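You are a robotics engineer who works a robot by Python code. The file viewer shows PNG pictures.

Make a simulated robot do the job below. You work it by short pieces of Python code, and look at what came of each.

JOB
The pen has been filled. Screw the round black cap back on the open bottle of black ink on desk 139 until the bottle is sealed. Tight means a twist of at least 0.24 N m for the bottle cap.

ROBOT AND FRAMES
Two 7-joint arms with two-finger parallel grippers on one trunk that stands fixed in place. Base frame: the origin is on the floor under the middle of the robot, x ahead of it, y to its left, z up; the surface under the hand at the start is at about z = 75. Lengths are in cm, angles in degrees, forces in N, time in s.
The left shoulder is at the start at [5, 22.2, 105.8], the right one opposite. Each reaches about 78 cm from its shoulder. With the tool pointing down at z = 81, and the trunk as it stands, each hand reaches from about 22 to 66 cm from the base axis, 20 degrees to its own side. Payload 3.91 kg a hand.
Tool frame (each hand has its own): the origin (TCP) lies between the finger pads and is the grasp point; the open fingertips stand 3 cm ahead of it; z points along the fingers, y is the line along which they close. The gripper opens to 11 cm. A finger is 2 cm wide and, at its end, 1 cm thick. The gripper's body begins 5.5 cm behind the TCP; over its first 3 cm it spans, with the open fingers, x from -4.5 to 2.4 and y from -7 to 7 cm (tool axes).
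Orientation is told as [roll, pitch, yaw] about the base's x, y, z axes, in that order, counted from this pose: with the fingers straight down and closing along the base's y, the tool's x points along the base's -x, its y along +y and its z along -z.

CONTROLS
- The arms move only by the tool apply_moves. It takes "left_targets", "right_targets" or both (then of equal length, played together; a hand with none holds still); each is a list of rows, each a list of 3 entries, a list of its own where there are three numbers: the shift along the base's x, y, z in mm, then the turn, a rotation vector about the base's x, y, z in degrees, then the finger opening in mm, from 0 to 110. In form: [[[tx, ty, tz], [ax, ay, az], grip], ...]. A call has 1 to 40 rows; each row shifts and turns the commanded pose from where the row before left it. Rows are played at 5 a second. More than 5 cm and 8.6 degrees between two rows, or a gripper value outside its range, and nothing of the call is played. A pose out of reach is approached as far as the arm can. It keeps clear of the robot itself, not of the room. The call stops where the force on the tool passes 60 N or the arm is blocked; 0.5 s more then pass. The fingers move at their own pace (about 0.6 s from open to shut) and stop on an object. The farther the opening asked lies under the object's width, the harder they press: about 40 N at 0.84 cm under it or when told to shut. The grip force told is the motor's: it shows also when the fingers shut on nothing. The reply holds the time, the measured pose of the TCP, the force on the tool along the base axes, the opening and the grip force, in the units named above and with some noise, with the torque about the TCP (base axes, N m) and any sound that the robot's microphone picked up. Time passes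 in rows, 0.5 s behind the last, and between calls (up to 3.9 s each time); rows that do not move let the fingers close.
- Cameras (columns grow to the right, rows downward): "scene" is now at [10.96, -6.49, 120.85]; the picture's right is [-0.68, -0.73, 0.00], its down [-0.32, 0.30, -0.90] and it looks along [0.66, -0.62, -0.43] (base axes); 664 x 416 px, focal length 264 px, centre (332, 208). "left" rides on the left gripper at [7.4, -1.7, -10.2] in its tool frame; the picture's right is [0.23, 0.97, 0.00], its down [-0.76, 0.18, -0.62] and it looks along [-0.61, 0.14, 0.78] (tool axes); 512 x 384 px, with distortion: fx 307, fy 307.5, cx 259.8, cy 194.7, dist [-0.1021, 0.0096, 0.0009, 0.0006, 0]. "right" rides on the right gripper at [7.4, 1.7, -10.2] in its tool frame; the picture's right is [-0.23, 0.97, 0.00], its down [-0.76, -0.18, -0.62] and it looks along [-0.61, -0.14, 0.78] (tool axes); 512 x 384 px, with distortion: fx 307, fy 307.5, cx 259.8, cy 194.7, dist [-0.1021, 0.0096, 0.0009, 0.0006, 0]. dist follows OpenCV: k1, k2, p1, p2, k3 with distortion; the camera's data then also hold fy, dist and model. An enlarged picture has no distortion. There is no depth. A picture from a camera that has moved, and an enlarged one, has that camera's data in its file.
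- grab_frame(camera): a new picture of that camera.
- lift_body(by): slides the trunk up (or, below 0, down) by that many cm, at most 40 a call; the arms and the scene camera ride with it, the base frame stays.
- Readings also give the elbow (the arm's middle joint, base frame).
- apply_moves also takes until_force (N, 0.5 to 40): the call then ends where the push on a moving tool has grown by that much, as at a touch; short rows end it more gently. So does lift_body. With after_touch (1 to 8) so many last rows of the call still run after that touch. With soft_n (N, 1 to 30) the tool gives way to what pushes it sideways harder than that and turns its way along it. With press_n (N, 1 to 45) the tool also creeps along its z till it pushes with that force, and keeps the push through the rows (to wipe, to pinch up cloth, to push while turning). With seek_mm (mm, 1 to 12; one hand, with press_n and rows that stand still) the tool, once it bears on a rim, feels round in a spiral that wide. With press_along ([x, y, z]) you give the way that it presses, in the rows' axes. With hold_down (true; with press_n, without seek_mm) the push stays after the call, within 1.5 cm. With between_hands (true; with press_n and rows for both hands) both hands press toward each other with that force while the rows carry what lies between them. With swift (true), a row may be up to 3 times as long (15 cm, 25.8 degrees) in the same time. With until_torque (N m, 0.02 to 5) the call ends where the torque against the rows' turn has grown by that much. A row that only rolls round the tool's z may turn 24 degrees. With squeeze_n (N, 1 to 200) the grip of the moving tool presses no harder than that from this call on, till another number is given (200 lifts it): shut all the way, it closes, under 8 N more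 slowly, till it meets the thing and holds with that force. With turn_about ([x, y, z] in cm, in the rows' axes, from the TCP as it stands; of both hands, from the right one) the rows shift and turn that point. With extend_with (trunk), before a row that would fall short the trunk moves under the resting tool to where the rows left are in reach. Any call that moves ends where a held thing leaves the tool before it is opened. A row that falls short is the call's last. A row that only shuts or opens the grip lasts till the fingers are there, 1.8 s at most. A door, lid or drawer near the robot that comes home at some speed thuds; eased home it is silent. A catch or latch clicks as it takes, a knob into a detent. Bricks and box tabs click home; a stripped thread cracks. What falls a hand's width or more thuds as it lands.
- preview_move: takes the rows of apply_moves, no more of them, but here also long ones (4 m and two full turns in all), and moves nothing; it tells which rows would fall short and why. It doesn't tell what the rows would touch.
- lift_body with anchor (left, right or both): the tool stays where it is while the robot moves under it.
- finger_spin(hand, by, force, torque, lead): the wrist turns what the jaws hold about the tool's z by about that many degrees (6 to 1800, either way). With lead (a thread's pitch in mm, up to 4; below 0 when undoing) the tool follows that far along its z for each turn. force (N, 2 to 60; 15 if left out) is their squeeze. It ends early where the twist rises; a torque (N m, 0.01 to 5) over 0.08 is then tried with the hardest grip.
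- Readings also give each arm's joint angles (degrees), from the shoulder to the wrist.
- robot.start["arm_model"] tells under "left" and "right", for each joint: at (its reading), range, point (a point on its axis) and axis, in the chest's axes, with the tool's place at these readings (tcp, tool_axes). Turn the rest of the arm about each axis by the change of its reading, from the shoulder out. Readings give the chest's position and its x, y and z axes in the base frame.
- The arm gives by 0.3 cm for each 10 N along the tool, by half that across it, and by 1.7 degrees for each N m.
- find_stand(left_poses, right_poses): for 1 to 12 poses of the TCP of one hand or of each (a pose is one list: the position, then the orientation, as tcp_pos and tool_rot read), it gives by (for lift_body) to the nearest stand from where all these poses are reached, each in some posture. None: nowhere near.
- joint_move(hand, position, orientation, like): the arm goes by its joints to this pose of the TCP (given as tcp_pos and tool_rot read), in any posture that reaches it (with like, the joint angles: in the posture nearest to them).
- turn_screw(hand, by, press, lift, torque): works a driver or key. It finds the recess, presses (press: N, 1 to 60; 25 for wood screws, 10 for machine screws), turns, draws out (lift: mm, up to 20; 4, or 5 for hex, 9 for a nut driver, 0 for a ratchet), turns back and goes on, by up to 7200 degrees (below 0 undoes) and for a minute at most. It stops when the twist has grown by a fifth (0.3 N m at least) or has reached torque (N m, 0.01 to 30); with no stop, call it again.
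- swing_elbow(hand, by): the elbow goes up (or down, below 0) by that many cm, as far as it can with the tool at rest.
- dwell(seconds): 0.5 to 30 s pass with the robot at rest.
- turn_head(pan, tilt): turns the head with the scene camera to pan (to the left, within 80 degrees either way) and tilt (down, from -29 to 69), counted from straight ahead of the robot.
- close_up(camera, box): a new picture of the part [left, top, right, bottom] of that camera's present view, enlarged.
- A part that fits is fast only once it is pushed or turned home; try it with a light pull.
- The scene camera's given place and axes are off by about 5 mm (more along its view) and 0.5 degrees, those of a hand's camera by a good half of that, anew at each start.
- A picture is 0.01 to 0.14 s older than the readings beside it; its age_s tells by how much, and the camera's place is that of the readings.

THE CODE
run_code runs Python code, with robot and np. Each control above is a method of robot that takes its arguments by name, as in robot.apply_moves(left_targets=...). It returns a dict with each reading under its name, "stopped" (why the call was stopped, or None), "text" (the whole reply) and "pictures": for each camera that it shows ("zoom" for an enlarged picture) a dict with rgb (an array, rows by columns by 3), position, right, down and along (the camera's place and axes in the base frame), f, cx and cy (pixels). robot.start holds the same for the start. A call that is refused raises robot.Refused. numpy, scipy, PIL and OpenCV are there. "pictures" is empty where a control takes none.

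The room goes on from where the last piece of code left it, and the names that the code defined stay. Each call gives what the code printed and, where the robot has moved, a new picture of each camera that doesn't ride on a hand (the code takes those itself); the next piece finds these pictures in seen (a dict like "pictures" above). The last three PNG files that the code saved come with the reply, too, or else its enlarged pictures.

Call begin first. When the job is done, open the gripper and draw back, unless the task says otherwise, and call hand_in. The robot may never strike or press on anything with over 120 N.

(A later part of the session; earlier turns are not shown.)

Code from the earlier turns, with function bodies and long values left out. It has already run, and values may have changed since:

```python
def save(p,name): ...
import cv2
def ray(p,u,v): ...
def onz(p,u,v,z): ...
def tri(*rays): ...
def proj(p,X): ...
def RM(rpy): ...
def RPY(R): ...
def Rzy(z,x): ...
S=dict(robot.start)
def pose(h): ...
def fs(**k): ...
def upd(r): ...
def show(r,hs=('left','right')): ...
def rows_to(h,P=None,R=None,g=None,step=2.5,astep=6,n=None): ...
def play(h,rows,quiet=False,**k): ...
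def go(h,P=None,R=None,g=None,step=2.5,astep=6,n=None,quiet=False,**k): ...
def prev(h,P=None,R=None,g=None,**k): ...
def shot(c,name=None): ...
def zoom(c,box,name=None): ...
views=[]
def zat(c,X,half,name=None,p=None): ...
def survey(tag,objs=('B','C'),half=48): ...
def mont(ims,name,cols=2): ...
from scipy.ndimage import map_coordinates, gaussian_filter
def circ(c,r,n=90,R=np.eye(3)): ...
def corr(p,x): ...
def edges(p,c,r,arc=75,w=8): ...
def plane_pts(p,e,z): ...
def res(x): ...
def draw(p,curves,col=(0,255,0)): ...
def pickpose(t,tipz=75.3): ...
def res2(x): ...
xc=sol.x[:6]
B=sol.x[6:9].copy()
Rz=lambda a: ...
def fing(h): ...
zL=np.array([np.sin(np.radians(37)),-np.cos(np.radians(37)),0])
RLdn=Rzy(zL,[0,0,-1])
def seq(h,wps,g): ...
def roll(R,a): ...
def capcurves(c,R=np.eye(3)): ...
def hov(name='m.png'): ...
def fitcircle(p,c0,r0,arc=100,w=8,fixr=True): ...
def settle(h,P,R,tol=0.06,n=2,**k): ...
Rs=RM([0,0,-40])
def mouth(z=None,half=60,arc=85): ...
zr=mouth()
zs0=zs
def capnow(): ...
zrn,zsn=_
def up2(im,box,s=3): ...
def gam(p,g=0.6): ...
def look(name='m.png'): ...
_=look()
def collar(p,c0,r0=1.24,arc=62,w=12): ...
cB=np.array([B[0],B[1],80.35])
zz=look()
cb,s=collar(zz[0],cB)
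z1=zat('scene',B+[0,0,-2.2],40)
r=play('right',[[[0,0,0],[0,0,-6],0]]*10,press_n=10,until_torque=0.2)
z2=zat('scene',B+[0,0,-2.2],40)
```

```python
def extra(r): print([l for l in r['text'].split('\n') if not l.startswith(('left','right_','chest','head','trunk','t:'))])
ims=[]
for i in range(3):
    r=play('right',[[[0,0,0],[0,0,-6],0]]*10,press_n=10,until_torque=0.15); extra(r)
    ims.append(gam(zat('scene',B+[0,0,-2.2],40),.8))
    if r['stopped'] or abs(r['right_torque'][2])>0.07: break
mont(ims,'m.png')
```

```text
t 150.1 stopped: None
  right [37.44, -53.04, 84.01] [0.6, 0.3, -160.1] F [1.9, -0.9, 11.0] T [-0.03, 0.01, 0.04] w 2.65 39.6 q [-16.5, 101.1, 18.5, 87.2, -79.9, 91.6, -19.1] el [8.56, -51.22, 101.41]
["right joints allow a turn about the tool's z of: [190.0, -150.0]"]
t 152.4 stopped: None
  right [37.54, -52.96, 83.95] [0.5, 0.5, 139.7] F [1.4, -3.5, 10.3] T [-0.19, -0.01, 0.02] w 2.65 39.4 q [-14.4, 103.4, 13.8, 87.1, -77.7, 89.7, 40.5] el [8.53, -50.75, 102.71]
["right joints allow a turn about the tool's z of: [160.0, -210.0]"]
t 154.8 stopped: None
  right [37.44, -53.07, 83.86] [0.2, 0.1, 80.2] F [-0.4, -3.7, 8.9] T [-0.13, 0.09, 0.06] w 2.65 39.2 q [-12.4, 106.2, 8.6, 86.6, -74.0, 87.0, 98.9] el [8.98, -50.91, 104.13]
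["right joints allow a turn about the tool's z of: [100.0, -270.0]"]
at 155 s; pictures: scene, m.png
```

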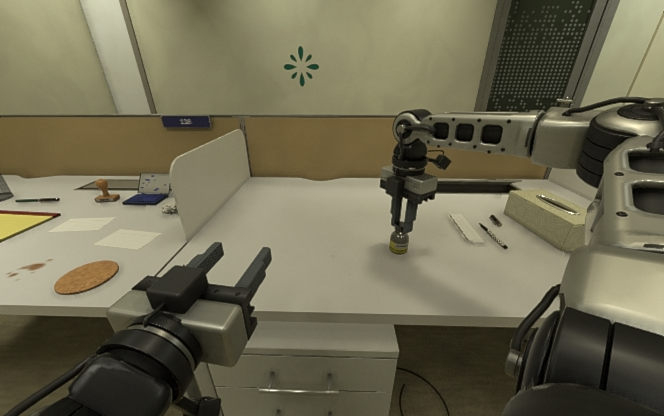

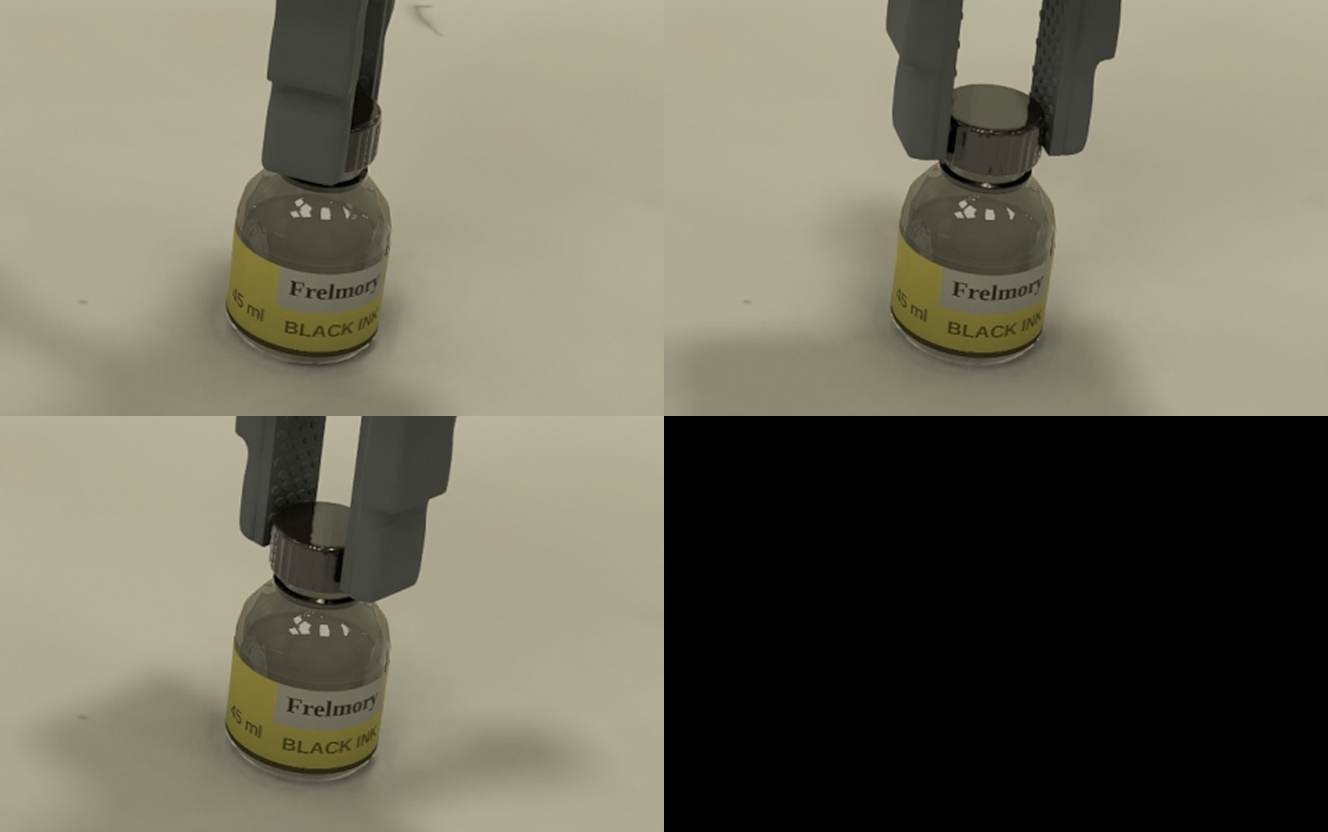

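```python
ims=[]
for i in range(2):
    r=play('right',[[[0,0,0],[0,0,-2.5],0]]*10,press_n=12,until_torque=0.15); extra(r)
    ims.append(gam(zat('scene',B+[0,0,-2.2],40),.8))
    if r['stopped'] or abs(r['right_torque'][2])>0.12: break
r=upd(robot.dwell(seconds=1)); show(r,('right',))
mont(ims,'m.png')
```

```text
t 157.2 stopped: None
  right [37.42, -53.03, 83.83] [0.2, 0.1, 55.0] F [-2.6, -2.0, 10.3] T [-0.02, 0.16, 0.05] w 2.65 39.3 q [-11.7, 107.8, 6.1, 86.6, -72.2, 85.3, 123.5] el [8.89, -50.57, 104.62]
["right joints allow a turn about the tool's z of: [50.0, -290.0]"]
t 159.6 stopped: None
  right [37.37, -52.95, 83.82] [0.0, 0.0, 30.1] F [-3.7, -1.0, 11.1] T [-0.01, 0.17, 0.02] w 2.65 38.5 q [-10.9, 109.6, 3.3, 86.9, -70.2, 83.3, 148.2] el [8.89, -50.28, 105.64]
["right joints allow a turn about the tool's z of: [50.0, -320.0]"]
t 160.6 stopped: None
  right [37.38, -52.94, 83.82] [0.0, 0.1, 30.1] F [-2.9, -2.2, 10.6] T [0.03, 0.17, 0.07] w 2.65 38.8 q [-10.9, 109.6, 3.3, 86.9, -70.2, 83.3, 148.2] el [8.89, -50.28, 105.64]
at 161 s; pictures: scene, m.png
```

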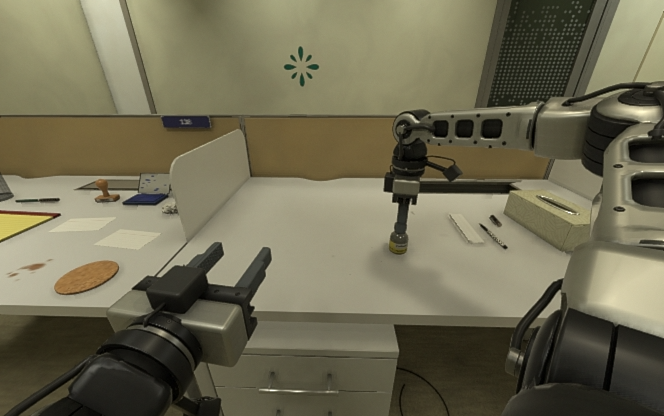

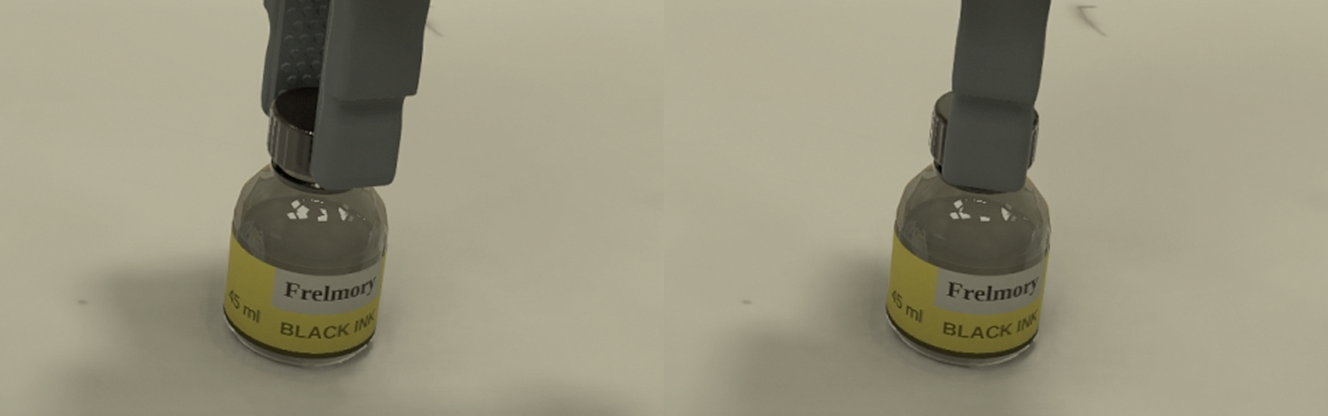

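```python
play('right',[[[0,0,0.7],[0,0,0],0]]*2+[[[0,0,0],[0,0,0],33]]*2+[[[0,0,0],[0,0,0],50]]*2)
play('right',[[[0,0,6],[0,0,0],50]]*4,quiet=True); upd(robot.dwell(seconds=0.5))
def capfit(z,tag):
    global Cc
    p=corr(zat('right',[Cc[0],Cc[1],z],60),xc)
    c,rr,e=fitcircle(p,[Cc[0],Cc[1],z],1.33,w=18,arc=70); c,rr,e=fitcircle(p,c,1.33,w=6,arc=75); print(tag,c)
    return c,draw(gam(p,.8),[circ(c,1.33),circ(c-[0,0,1.37],1.36)])
Cc=np.array([37.45,-53.05]); ims=[]; cs=[]
c,im=capfit(82.1,'yaw30'); ims.append(im); cs.append(c)
play('right',[[[0,0,0],[0,0,15],50]]*10,quiet=True); upd(robot.dwell(seconds=0.5))
c,im=capfit(82.1,'yaw180'); ims.append(im); cs.append(c)
play('right',[[[0,0,0],[0,0,14],50]]*10); upd(robot.dwell(seconds=0.5))
c,im=capfit(82.1,'yaw-40'); ims.append(im); cs.append(c)
ims.append(gam(zat('scene',B+[0,0,-2.2],40),.8))
mont(ims,'m.png')
```

```text
t 162.0 stopped: None
  right [37.45, -52.82, 83.37] [0.1, -0.2, 30.1] F [0.7, -0.8, 1.0] T [0.0, 0.0, 0.04] w 5.03 0.0 q [-10.3, 109.0, 2.6, 87.4, -70.5, 82.8, 148.3] el [8.71, -50.22, 105.09]
yaw30 [ 37.682 -52.959  82.1  ]
yaw180 [ 37.383 -52.959  82.1  ]
t 168.9 stopped: None
  right [37.44, -52.95, 85.8] [0.4, -0.3, -40.1] F [0.1, 0.5, 0.4] T [0.01, 0.02, -0.03] w 5.03 0.1 q [-15.5, 101.4, 20.2, 86.5, -79.2, 94.5, -139.4] el [8.73, -51.34, 102.09]
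yaw-40 [ 37.422 -52.987  82.1  ]
at 169 s; pictures: scene, m.png
```

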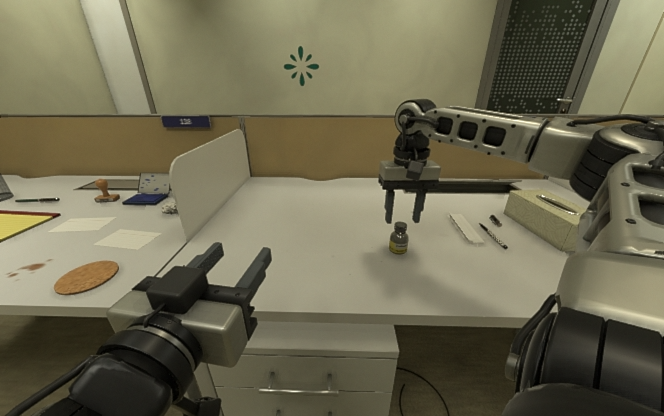

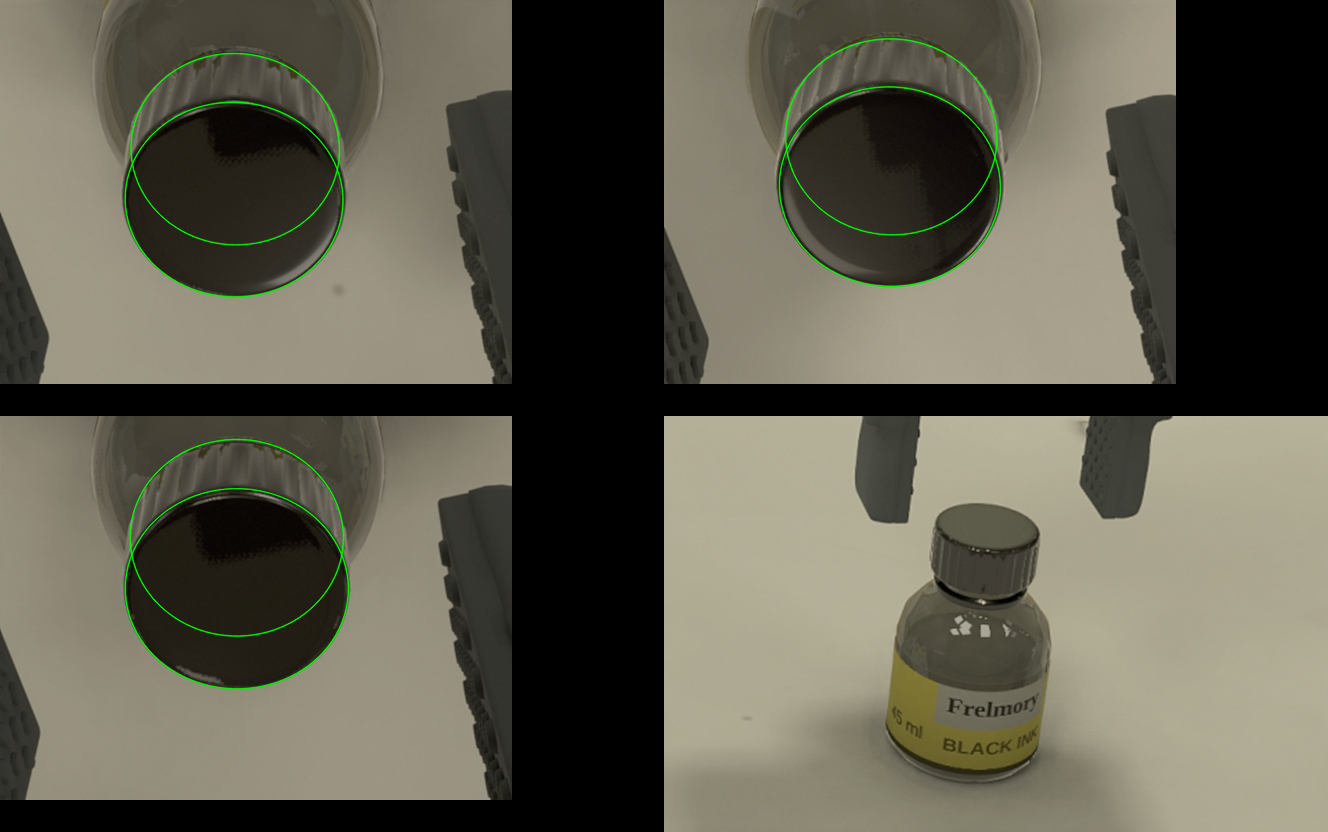

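```python
Cc=np.mean(cs,0)[:2]; print(Cc)
go('right',[Cc[0],Cc[1],83.7],Rs,g=50,step=0.4,until_force=3); upd(robot.dwell(seconds=0.5))
c,im=capfit(82.1,'at grip'); p_,R_=pose('right'); print('cap in tool',R_.T@(c-p_))
play('right',[[[0,0,0],[0,0,0],34]]*2,quiet=True)
play('right',[[[0,0,0],[0,0,0],0]]*3,squeeze_n=40)
ims=[gam(zat('scene',B+[0,0,-2.2],40),.8)]
for i in range(5):
    r=play('right',[[[0,0,0],[0,0,-3],0]]*10,press_n=12,until_torque=0.12)
    z_=zat('scene',B+[0,0,-2.2],40); ims.append(gam(z_,.8))
    a=np.asarray(ims[0]['rgb'])[265:345,270:385].astype(np.uint8); m=cv2.matchTemplate(np.asarray(ims[-1]['rgb']).astype(np.uint8),a,cv2.TM_CCOEFF_NORMED); _,mx,_,loc=cv2.minMaxLoc(m); print('label shift',loc[0]-270,loc[1]-265,round(mx,2))
    if r['stopped'] or abs(r['right_torque'][2])>0.12 or abs(loc[0]-270)>10: break
mont(ims,'m.png')
```

```text
[ 37.495 -52.968]
t 171.1 stopped: None
  right [37.39, -53.04, 83.54] [-0.1, 0.2, -39.7] F [-0.2, 0.2, -0.2] T [0.0, 0.01, -0.01] w 5.03 0.1 q [-17.7, 101.1, 19.1, 87.0, -79.5, 91.8, -139.6] el [8.68, -51.19, 101.52]
at grip [ 37.496 -53.083  82.1  ]
cap in tool [-0.1    0.038  1.45 ]
t 173.4 stopped: None
  right [37.4, -53.05, 83.56] [-0.1, 0.2, -39.7] F [0.1, 0.5, 0.2] T [0.06, -0.01, 0.01] w 2.64 39.9 q [-17.8, 101.1, 19.1, 86.9, -79.4, 91.8, -139.7] el [8.68, -51.19, 101.52]
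t 175.8 stopped: None
  right [37.44, -52.99, 83.52] [-0.3, -0.1, -69.5] F [-1.4, -1.7, 10.2] T [0.01, 0.15, 0.05] w 2.64 39.6 q [-16.8, 102.0, 17.0, 87.0, -78.7, 90.6, -109.8] el [8.75, -51.25, 101.94]
label shift -3 1 0.93
t 178.1 stopped: None
  right [37.44, -53.03, 83.49] [0.1, 0.0, -99.8] F [-0.3, 2.1, 11.9] T [0.09, 0.15, 0.06] w 2.64 39.6 q [-15.5, 102.7, 14.8, 86.8, -77.5, 89.6, -80.2] el [8.83, -50.91, 102.28]
label shift -3 2 0.93
t 180.5 stopped: None
  right [37.45, -52.85, 83.47] [0.0, 0.2, -129.8] F [-1.7, -1.4, 10.7] T [-0.02, 0.15, 0.04] w 2.64 40.5 q [-14.1, 103.6, 12.4, 87.0, -76.5, 88.5, -50.4] el [8.97, -51.04, 102.75]
label shift -4 1 0.91
t 183.1 stopped: None
  right [37.44, -52.87, 83.45] [-0.1, 0.5, -159.9] F [1.9, -0.3, 12.4] T [0.07, 0.06, 0.06] w 2.64 39.4 q [-12.4, 104.5, 9.6, 87.2, -75.5, 87.2, -20.4] el [8.74, -50.74, 103.08]
label shift -3 1 0.88
t 185.8 stopped: None
  right [37.41, -52.84, 83.56] [-0.1, 0.4, 170.3] F [-1.5, -0.3, 10.8] T [0.09, 0.09, 0.1] w 2.64 40.1 q [-11.5, 106.2, 6.9, 87.4, -73.8, 85.5, 9.1] el [8.65, -50.71, 104.23]
label shift 0 3 0.69
at 186 s; pictures: scene, m.png
```

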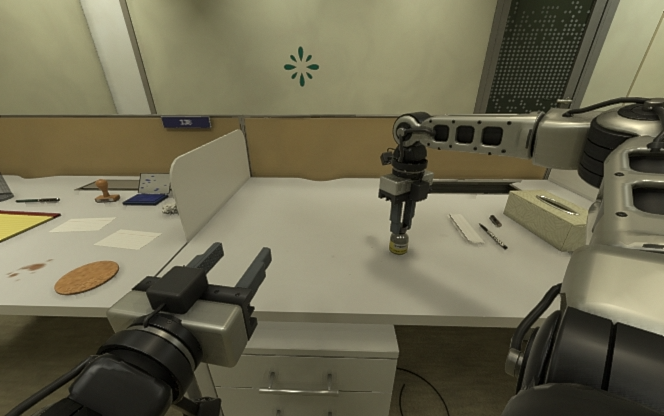

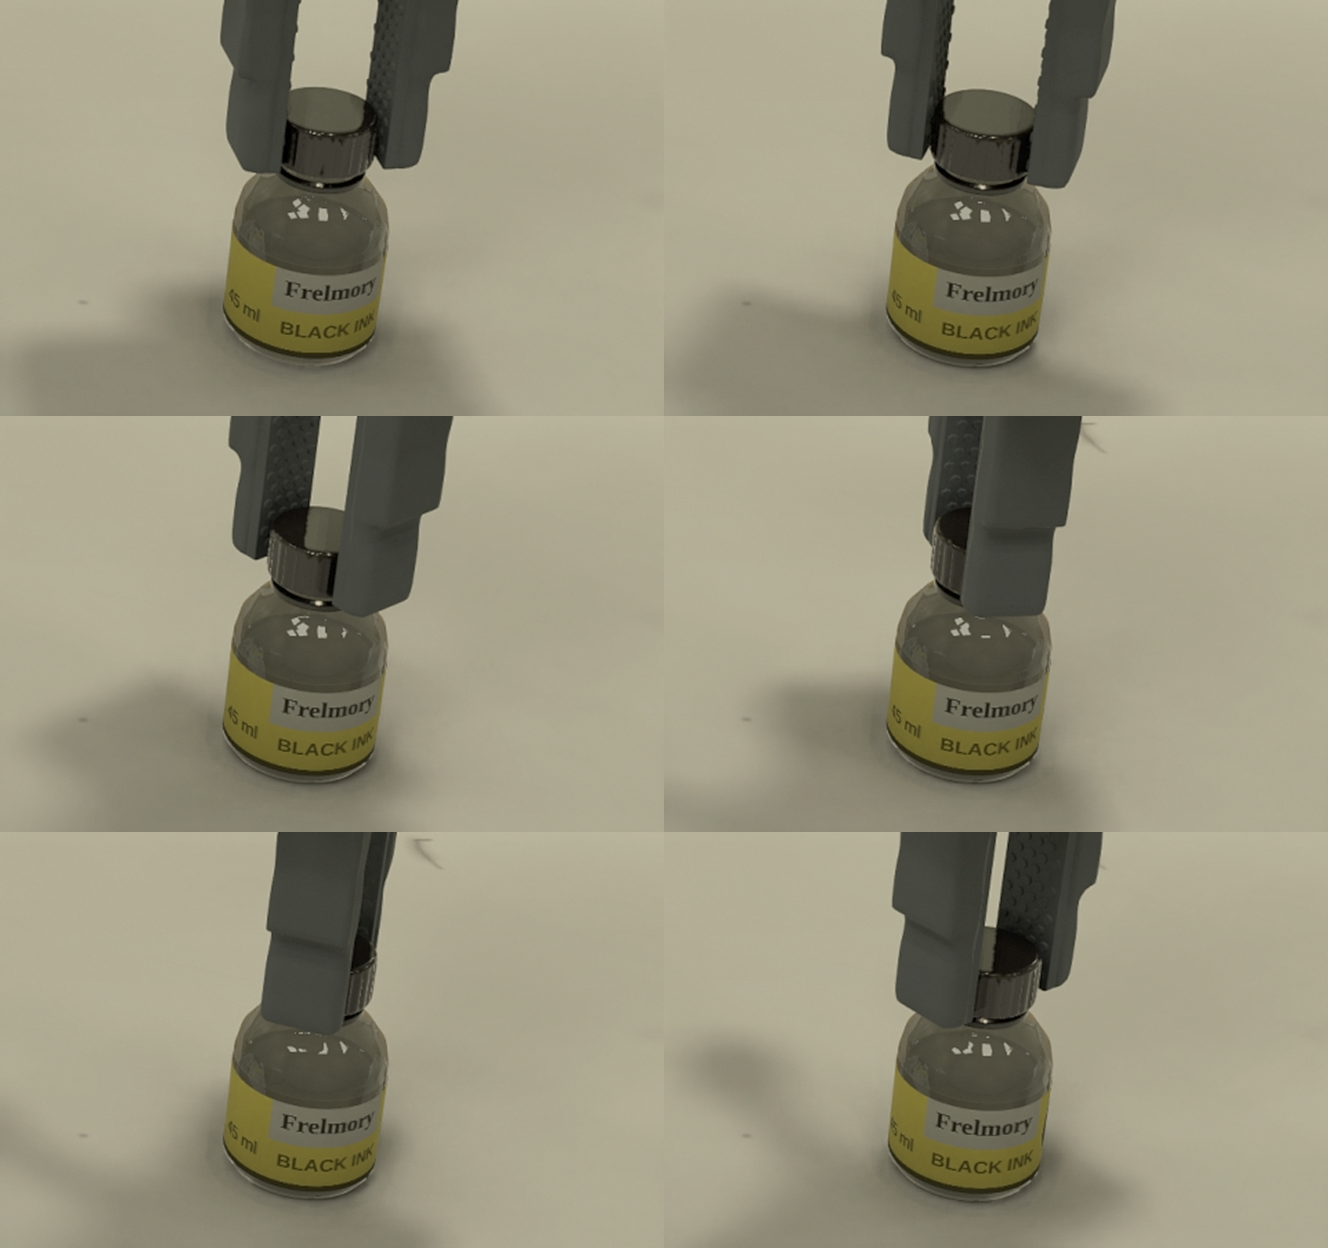

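```python
Pb0,Rb0=pose('right'); print(Pb0,RPY(Rb0))
play('right',[[[0,0,1.5],[0,0,0],0]]*6+[[[0,0,4],[0,0,0],0]]*3)
r=upd(robot.dwell(seconds=1.5)); show(r,('right',))
z1=zat('scene',B+[0,0,-0.7],45,'z.png')
```

```text
[ 37.41 -52.84  83.56] [ -0.1   0.4 170.3]
t 187.9 stopped: None
  right [37.55, -53.05, 85.02] [0.0, 0.3, 170.0] F [0.0, -0.3, -1.3] T [0.02, -0.01, 0.01] w 2.64 39.6 q [-10.6, 107.5, 7.3, 86.5, -72.5, 87.1, 8.9] el [8.52, -50.46, 104.8]
t 189.4 stopped: None
  right [37.55, -53.03, 84.95] [0.0, 0.3, 170.0] F [-0.2, -0.1, -2.0] T [0.0, 0.04, 0.04] w 2.64 39.4 q [-10.7, 107.5, 7.3, 86.5, -72.6, 87.1, 8.9] el [8.52, -50.46, 104.8]
at 189 s; pictures: scene, z.png
```

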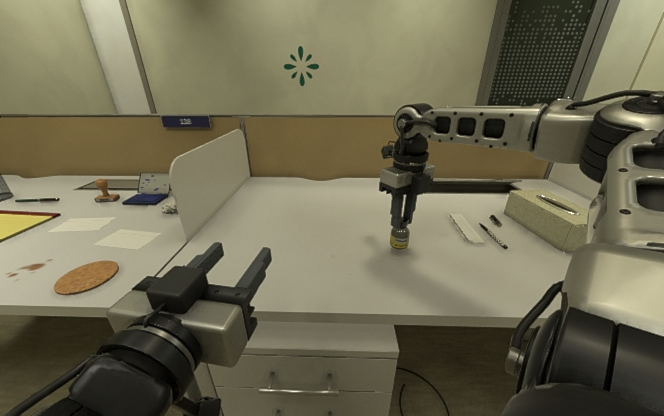

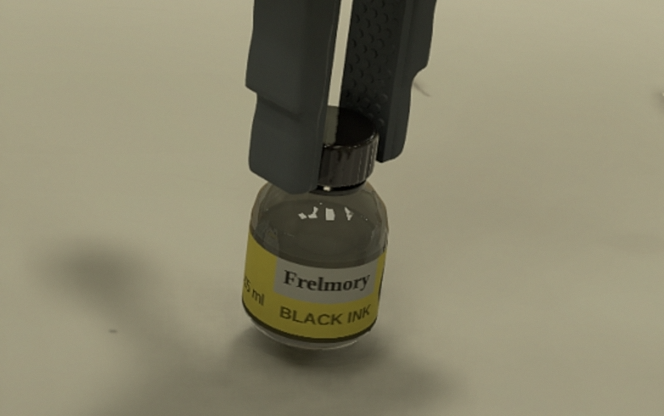

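```python
Rt=RM([0,0,-143])
go('right',[40,-48,86.5],RM([0,0,180]),step=1.2,astep=3,quiet=True)
go('right',[48,-30,86.5],Rt,step=1.2,astep=3,quiet=True)
go('right',[48,-30,95.5],Rt,step=1.2,quiet=True); upd(robot.dwell(seconds=0.5))
p_,R_=pose('right'); bc=p_+R_[:,2]*6.45; print(bc)
go('left',bc-zL*8,RLdn,g=75,step=1.2,until_force=4,quiet=True)
r=upd(robot.dwell(seconds=1)); show(r)
pl=shot('left'); pr=shot('right'); zs=zat('scene',bc,60)
mont([pl,draw(corr(pr,xc),fing('left')),zs],'m.png')
```

```text
[ 47.916 -29.935  88.81 ]
t 203.1 stopped: None
  left [43.04, -23.51, 88.75] [48.5, -89.8, -101.8] F [-0.2, -0.2, -1.1] T [-0.03, 0.0, 0.01] w 7.47 0.1 q [40.5, -9.1, -59.7, 98.7, -2.2, -39.5, 31.7] el [24.9, 15.78, 74.46]
  right [47.95, -29.99, 95.26] [-0.5, 0.0, -143.1] F [-0.2, -0.4, -1.0] T [0.0, 0.0, -0.04] w 2.64 40.3 q [-38.9, 140.1, 42.9, 80.1, -52.2, 89.2, -13.2] el [21.09, -40.13, 113.7]
at 203 s; pictures: scene, m.png
```

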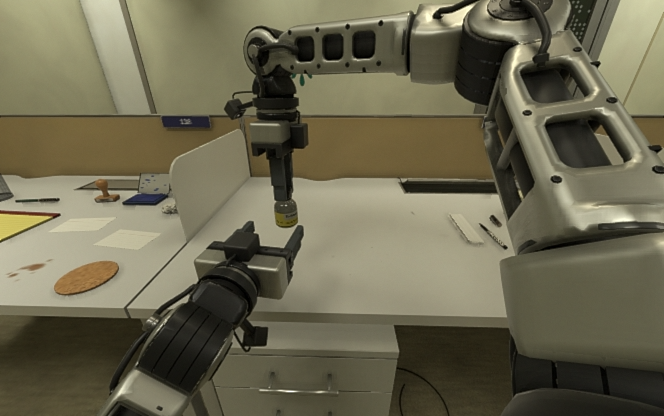

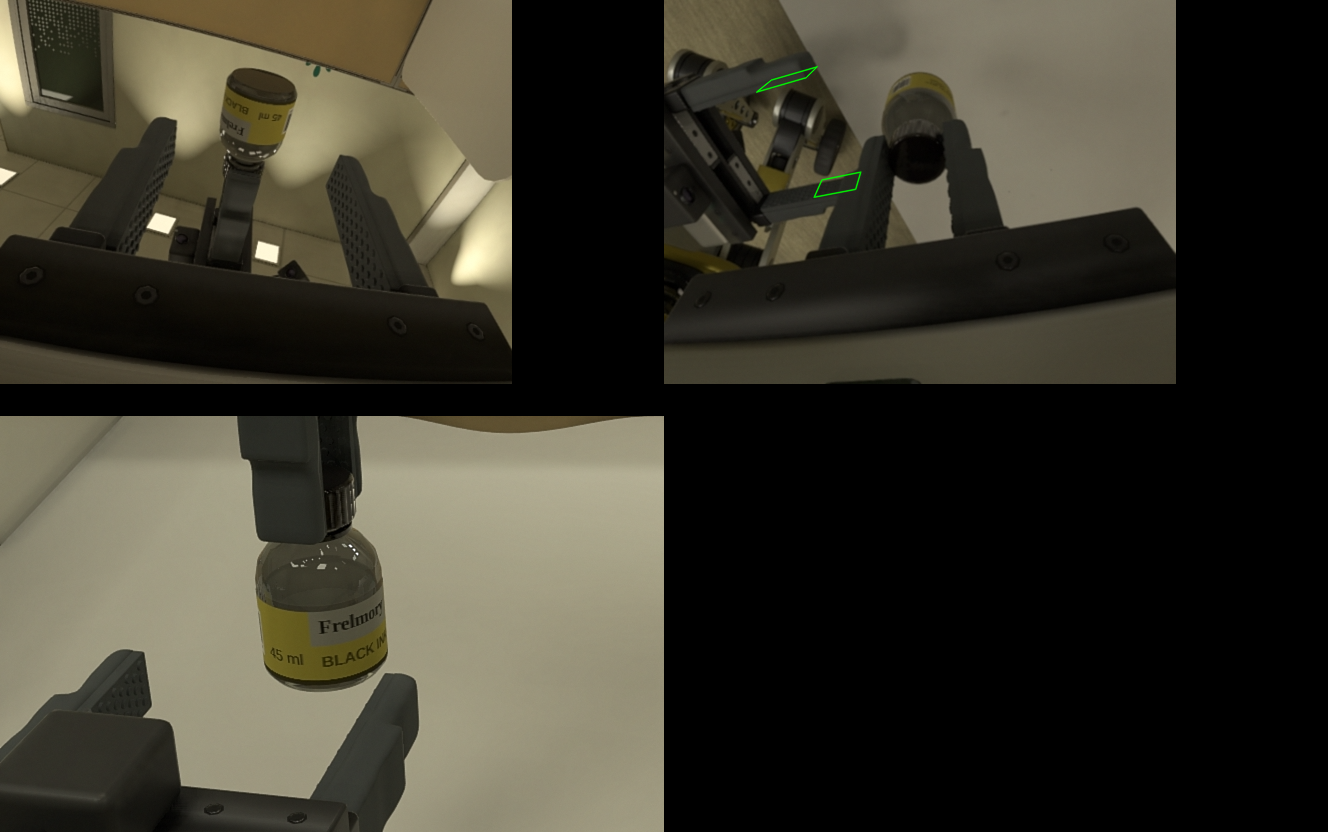

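```python
p_,R_=pose('right'); bc=p_+R_[:,2]*6.45+R_[:,0]*-0.1
prev('left',bc-zL*0.9,RLdn)
go('left',bc-zL*0.9,RLdn,g=75,step=0.6,until_force=3,quiet=True)
play('left',[[[0,0,0],[0,0,0],54]]*3,quiet=True)
r=upd(robot.dwell(seconds=1)); show(r)
pl_,Rl_=pose('left'); print('bottle in left tool',Rl_.T@(bc-pl_))
def hov2(name='m.png'):
    zl=zat('left',bc,110); zr=zat('right',bc,100); zs=zat('scene',bc+[0,0,1.5],50)
    mont([zl,draw(gam(corr(zr,xc),.8),fing('left')),gam(zs,.8)],name); return zl,zr,zs
h0=hov2()
```

```text
every row is in reach
t 209.1 stopped: None
  left [47.47, -29.29, 88.83] [-91.1, -89.8, 38.4] F [0.2, 0.3, 0.1] T [0.01, 0.0, -0.02] w 5.39 0.0 q [46.6, -19.8, -57.3, 77.0, -3.0, -30.2, 31.9] el [25.45, 10.54, 78.11]
  right [47.95, -29.99, 95.26] [-0.5, 0.0, -143.1] F [0.5, -0.2, -0.5] T [-0.02, 0.02, 0.01] w 2.64 40.5 q [-38.9, 140.1, 42.9, 80.1, -52.2, 89.2, -13.2] el [21.09, -40.13, 113.7]
bottle in left tool [ 0.02  -0.142  0.791]
at 209 s; pictures: scene, m.png
```

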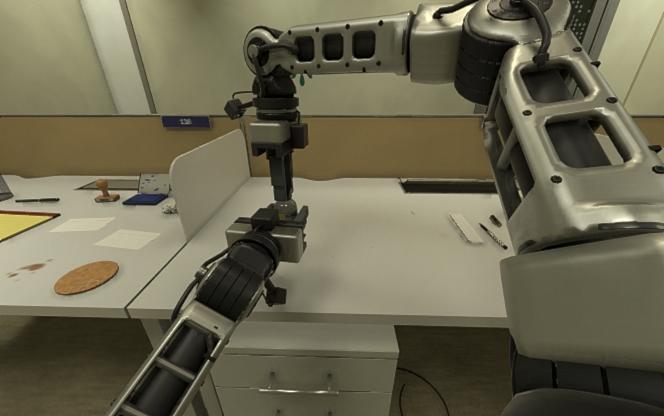

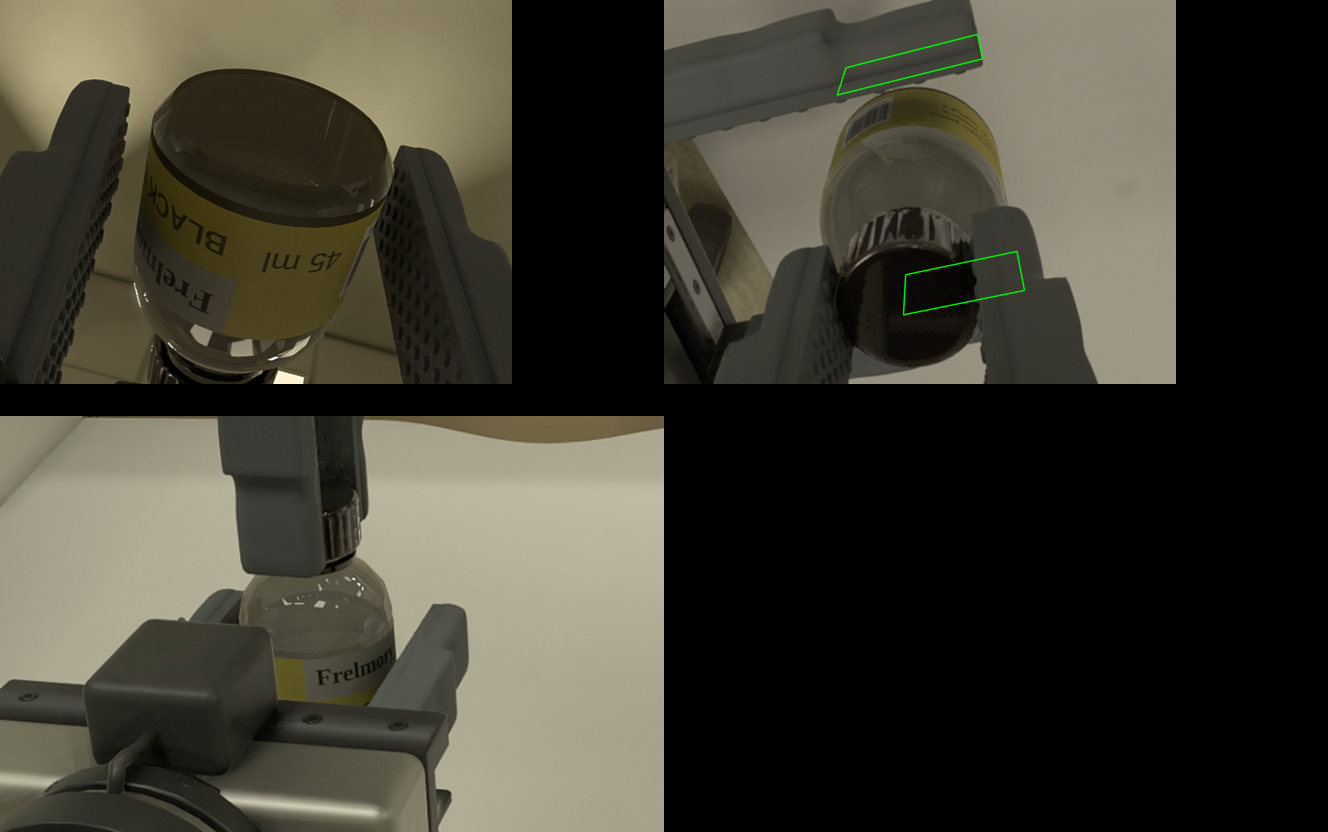

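```python
def meanT(n=6):
    A=[]
    for i in range(n):
        r=upd(robot.dwell(seconds=0.5)); A.append(r['right_force']+r['right_torque']+r['left_force']+r['left_torque'])
    A=np.array(A); m=A.mean(0)
    pr_=pose('right')[0]; pl_=pose('left')[0]
    TL=m[9:12]+np.cross((pl_-pr_)/100,m[6:9])
    print('R F',m[:3],'T',m[3:6],'| L F',m[6:9],'T about right TCP',TL,'| sd Tz',A[:,5].std().round(3),'yaw',S['right_tool_rot'][2]); return m[5],TL[2]
T0=meanT(8)
play('left',[[[0,0,0],[0,0,0],0]]*3,squeeze_n=12); show(S,('right',))
play('left',[[[0,0,0],[0,0,0],0]]*3,squeeze_n=40); show(S,('right',))
T1=meanT()
h1=hov2()
```

```text
R F [-0.038 -0.025 -0.875] T [ 0.001 -0.012  0.009] | L F [-0.2    0.263  0.187] T about right TCP [0.031 0.016 0.008] | sd Tz 0.022 yaw -143.1
t 215.1 stopped: None
  left [47.37, -29.36, 88.81] [-80.4, -89.7, 27.7] F [-0.8, 0.3, 0.5] T [0.01, 0.01, -0.03] w 4.04 11.4 q [46.5, -19.8, -57.4, 77.2, -3.0, -30.3, 31.8] el [25.39, 10.55, 77.97]
t 215.1 stopped: None
  right [47.96, -29.98, 95.27] [-0.5, 0.1, -143.1] F [1.2, 0.4, 0.5] T [0.04, -0.02, -0.05] w 2.64 40.3 q [-38.9, 140.0, 42.9, 80.1, -52.2, 89.1, -13.2] el [21.09, -40.13, 113.7]
t 215.8 stopped: None
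  left [47.38, -29.38, 88.79] [-124.3, -89.6, 71.6] F [0.6, -0.6, 1.4] T [0.01, 0.07, -0.01] w 4.0 38.3 q [46.3, -19.9, -57.3, 77.1, -3.3, -30.0, 31.9] el [25.33, 10.53, 77.93]
t 215.8 stopped: None
  right [47.95, -29.99, 95.26] [-0.4, 0.1, -143.0] F [0.5, 0.4, -0.5] T [-0.05, -0.08, 0.0] w 2.64 39.8 q [-38.9, 140.0, 42.9, 80.2, -52.3, 89.1, -13.1] el [21.09, -40.13, 113.7]
R F [ 0.45  0.15 -0.8 ] T [-0.02  -0.077 -0.02 ] | L F [-0.05 -0.4  -0.1 ] T about right TCP [-0.013  0.058  0.003] | sd Tz 0.019 yaw -143.0
at 219 s; pictures: scene, m.png
```

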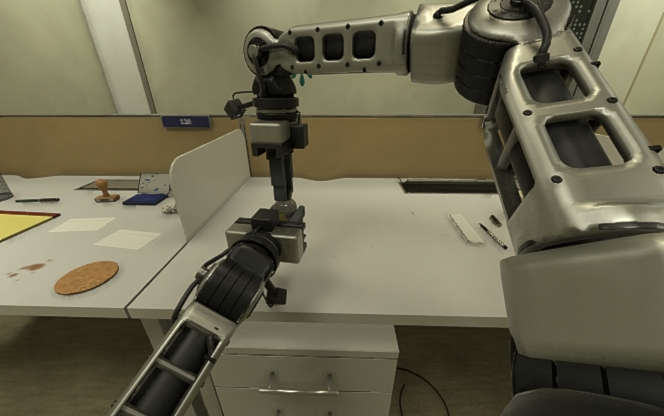

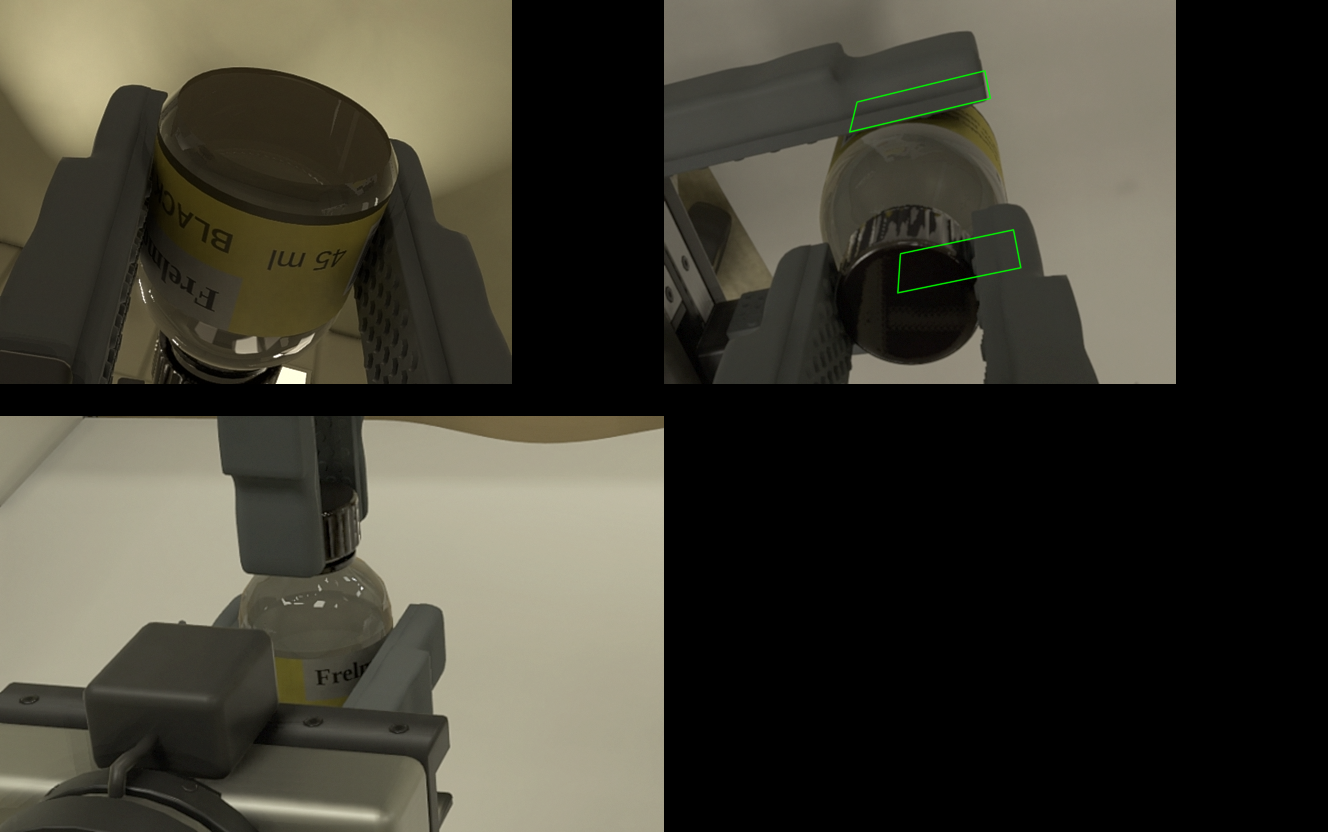

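```python
log=[]
for i in range(8):
    r=play('right',[[[0,0,0],[0,0,-1.0],0]]*4,until_torque=0.2,quiet=True)
    print(i,r['stopped'],r['right_torque'],[l for l in r['text'].split('\n') if not l.startswith(('left','right','chest','head','trunk','t:'))])
    t=meanT(3); log.append((S['right_tool_rot'][2],)+t)
    if t[0]>0.26 or r['stopped']: break
h2=hov2()
```

```text
0 None [0.0, -0.02, 0.17] []
R F [-0.8 -0.3 -2.5] T [-0.017 -0.02   0.177] | L F [-0.167  0.5    1.433] T about right TCP [ 0.038  0.059 -0.185] | sd Tz 0.005 yaw -146.8
1 None [0.0, 0.01, 0.22] []
R F [-1.667 -0.3   -2.8  ] T [-0.013  0.03   0.227] | L F [1.267 0.833 1.9  ] T about right TCP [ 0.032 -0.011 -0.199] | sd Tz 0.005 yaw -150.5
2 None [-0.02, -0.01, 0.34] []
R F [-0.7   -0.367 -2.567] T [ 0.02  -0.01   0.323] | L F [0.833 0.467 2.1  ] T about right TCP [-0.     0.016 -0.291] | sd Tz 0.017 yaw -154.6
at 227 s; pictures: scene, m.png
```

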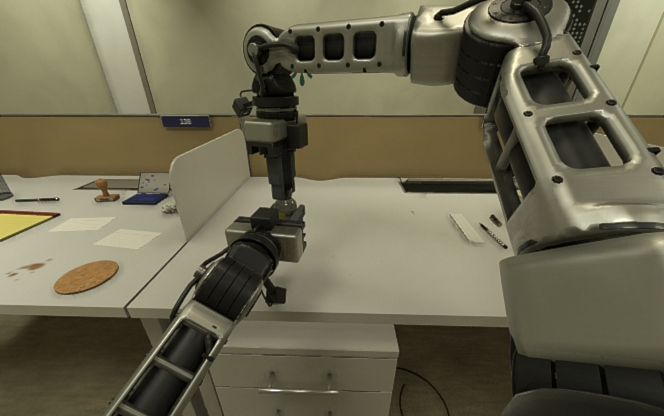

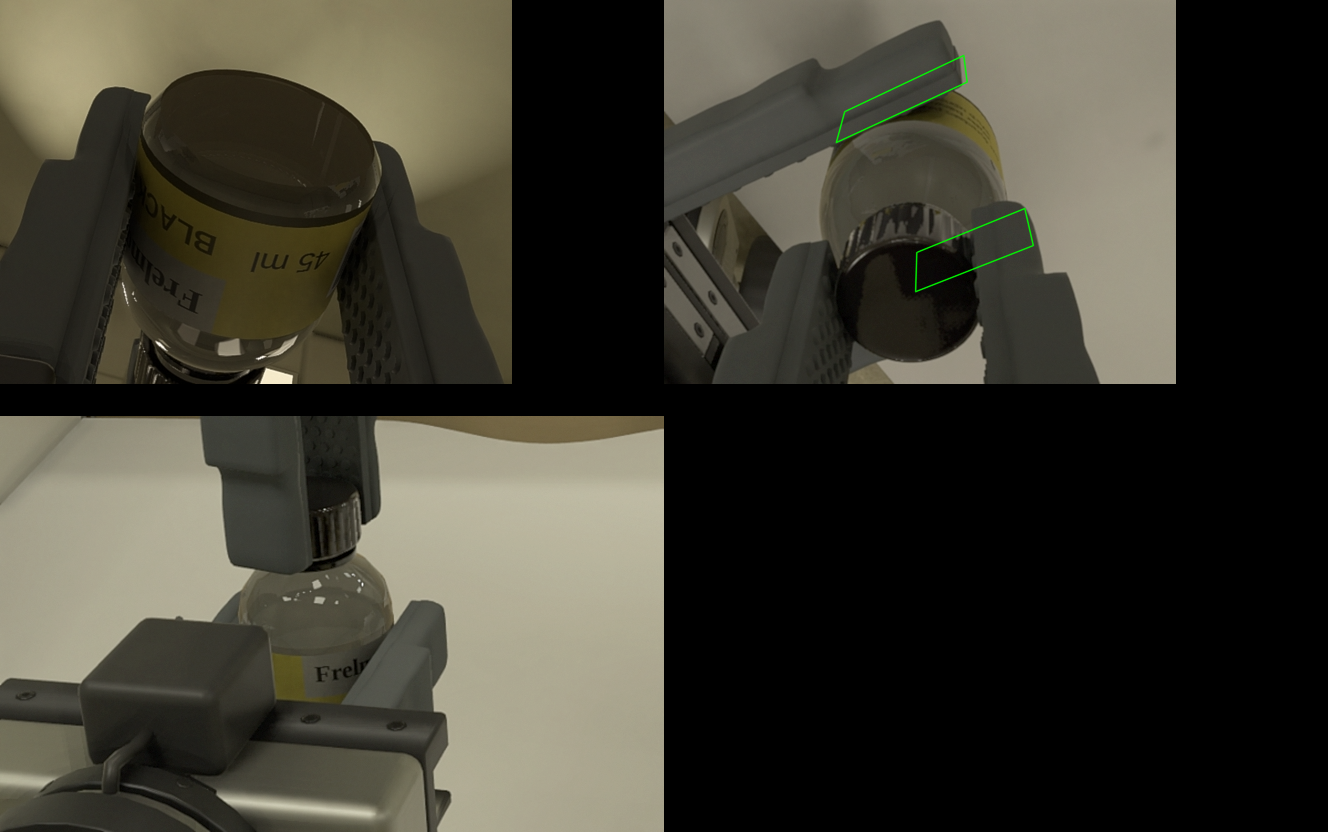

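```python
r=play('right',[[[0,0,0],[0,0,-1.0],0]]*3,until_torque=0.12,quiet=True); print(r['stopped'],r['right_torque']); extra(r)
t=meanT(6); t=meanT(6)
```

```text
None [0.0, -0.03, 0.34]
["right joints allow a turn about the tool's z of: [170.0, -180.0]"]
R F [-0.3   -0.167 -3.233] T [0.008 0.003 0.295] | L F [0.133 0.433 2.367] T about right TCP [ 0.029  0.019 -0.313] | sd Tz 0.01 yaw -157.6
R F [-0.367 -0.35  -3.133] T [-0.007 -0.002  0.282] | L F [0.367 0.167 2.   ] T about right TCP [ 0.006 -0.009 -0.285] | sd Tz 0.013 yaw -157.6
at 234 s; pictures: scene
```

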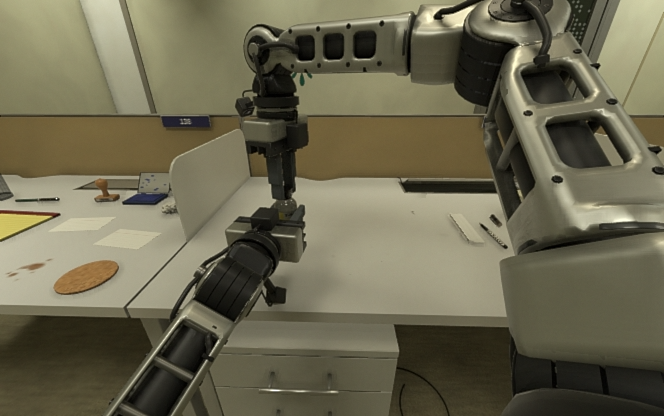

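```python
za=zoom('left',[170,60,370,210]); ra=zoom('right',[205,105,305,180])
r=play('right',[[[0,0,0],[0,0,-1.0],0]]*4,until_torque=0.12,quiet=True); print(r['stopped'],r['right_torque'],r['left_torque']); extra(r)
t=meanT(2); t=meanT(4)
zb=zoom('left',[170,60,370,210]); rb=zoom('right',[205,105,305,180])
mont([gam(za,.7),gam(zb,.7),gam(ra,.7),gam(rb,.7)],'m.png')
```

```text
None [-0.02, -0.02, 0.37] [-0.07, -0.02, -0.37]
["right joints allow a turn about the tool's z of: [170.0, -180.0]"]
R F [ 0.45 -2.1  -2.65] T [-0.035  0.015  0.375] | L F [-0.4   1.65  1.9 ] T about right TCP [ 0.016  0.043 -0.337] | sd Tz 0.005 yaw -160.9
R F [-0.25 -2.35 -3.2 ] T [-0.04   0.003  0.343] | L F [0.275 1.825 1.975] T about right TCP [ 0.038 -0.028 -0.365] | sd Tz 0.026 yaw -161.0
at 238 s; pictures: scene, m.png
```

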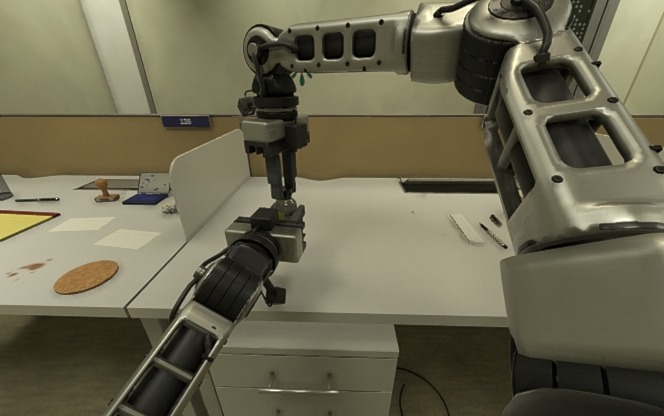

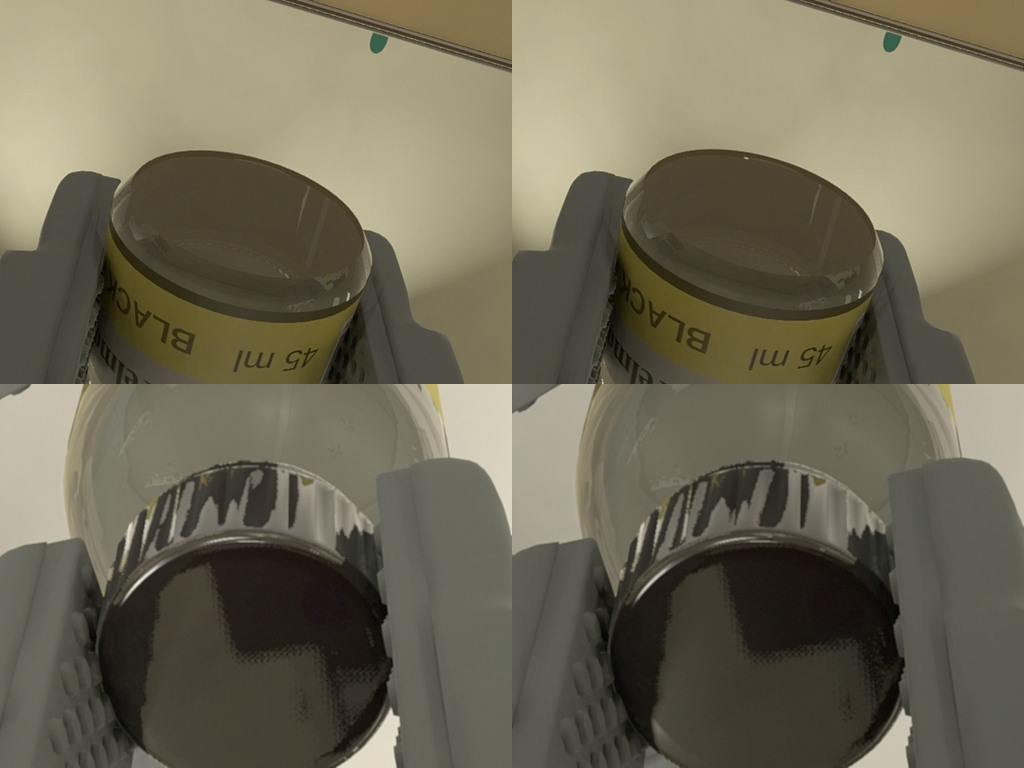

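```python
play('left',[[[0,0,0],[0,0,0],48]]*2+[[[0,0,0],[0,0,0],75]]*2); show(S,('right',))
play('left',[[list(map(float,-zL*10)),[0,0,0],75]]*6,until_force=4,quiet=True)
play('left',[[list(map(float,-zL*22)),[0,0,0],75]]*5)
Rh=RM([0,0,174])
go('right',[48,-30,87],RM([0,0,-161]),step=1.2,quiet=True)
go('right',[B[0],B[1],86.5],Rh,step=1.2,astep=3,quiet=True)
go('right',[B[0],B[1],84.4],Rh,step=0.5,until_force=3,quiet=True)
r=upd(robot.dwell(seconds=1)); show(r,('right',))
z1=zat('scene',B+[0,0,-0.5],45); mont([zs0,z1],'m.png')
```

```text
t 239.7 stopped: None
  left [47.33, -29.32, 88.8] [-142.7, -89.5, 89.8] F [0.7, -0.2, -0.4] T [0.02, 0.02, 0.0] w 7.46 0.0 q [46.4, -19.8, -57.3, 77.2, -3.2, -29.9, 31.9] el [25.69, 10.44, 77.61]
t 239.7 stopped: None
  right [47.93, -30.11, 95.36] [0.1, 0.0, -161.7] F [1.0, 0.5, -2.2] T [0.0, -0.01, 0.0] w 2.64 39.6 q [-38.7, 140.1, 43.1, 80.0, -52.4, 89.3, 5.6] el [21.22, -40.44, 113.25]
t 244.0 stopped: None
  left [37.15, -15.95, 88.87] [-135.2, -89.7, 82.3] F [0.7, 1.0, 0.6] T [0.0, -0.02, -0.04] w 7.46 0.0 q [32.2, 3.0, -60.2, 122.6, -3.2, -48.6, 31.3] el [21.61, 22.09, 71.58]
t 252.9 stopped: None
  right [37.58, -52.96, 84.19] [0.0, -0.4, 173.8] F [0.2, -0.4, -1.0] T [-0.01, 0.04, -0.01] w 2.64 40.0 q [-20.3, 101.3, 22.8, 86.0, -79.6, 93.2, 6.5] el [9.21, -51.52, 101.4]
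at 253 s; pictures: scene, m.png
```

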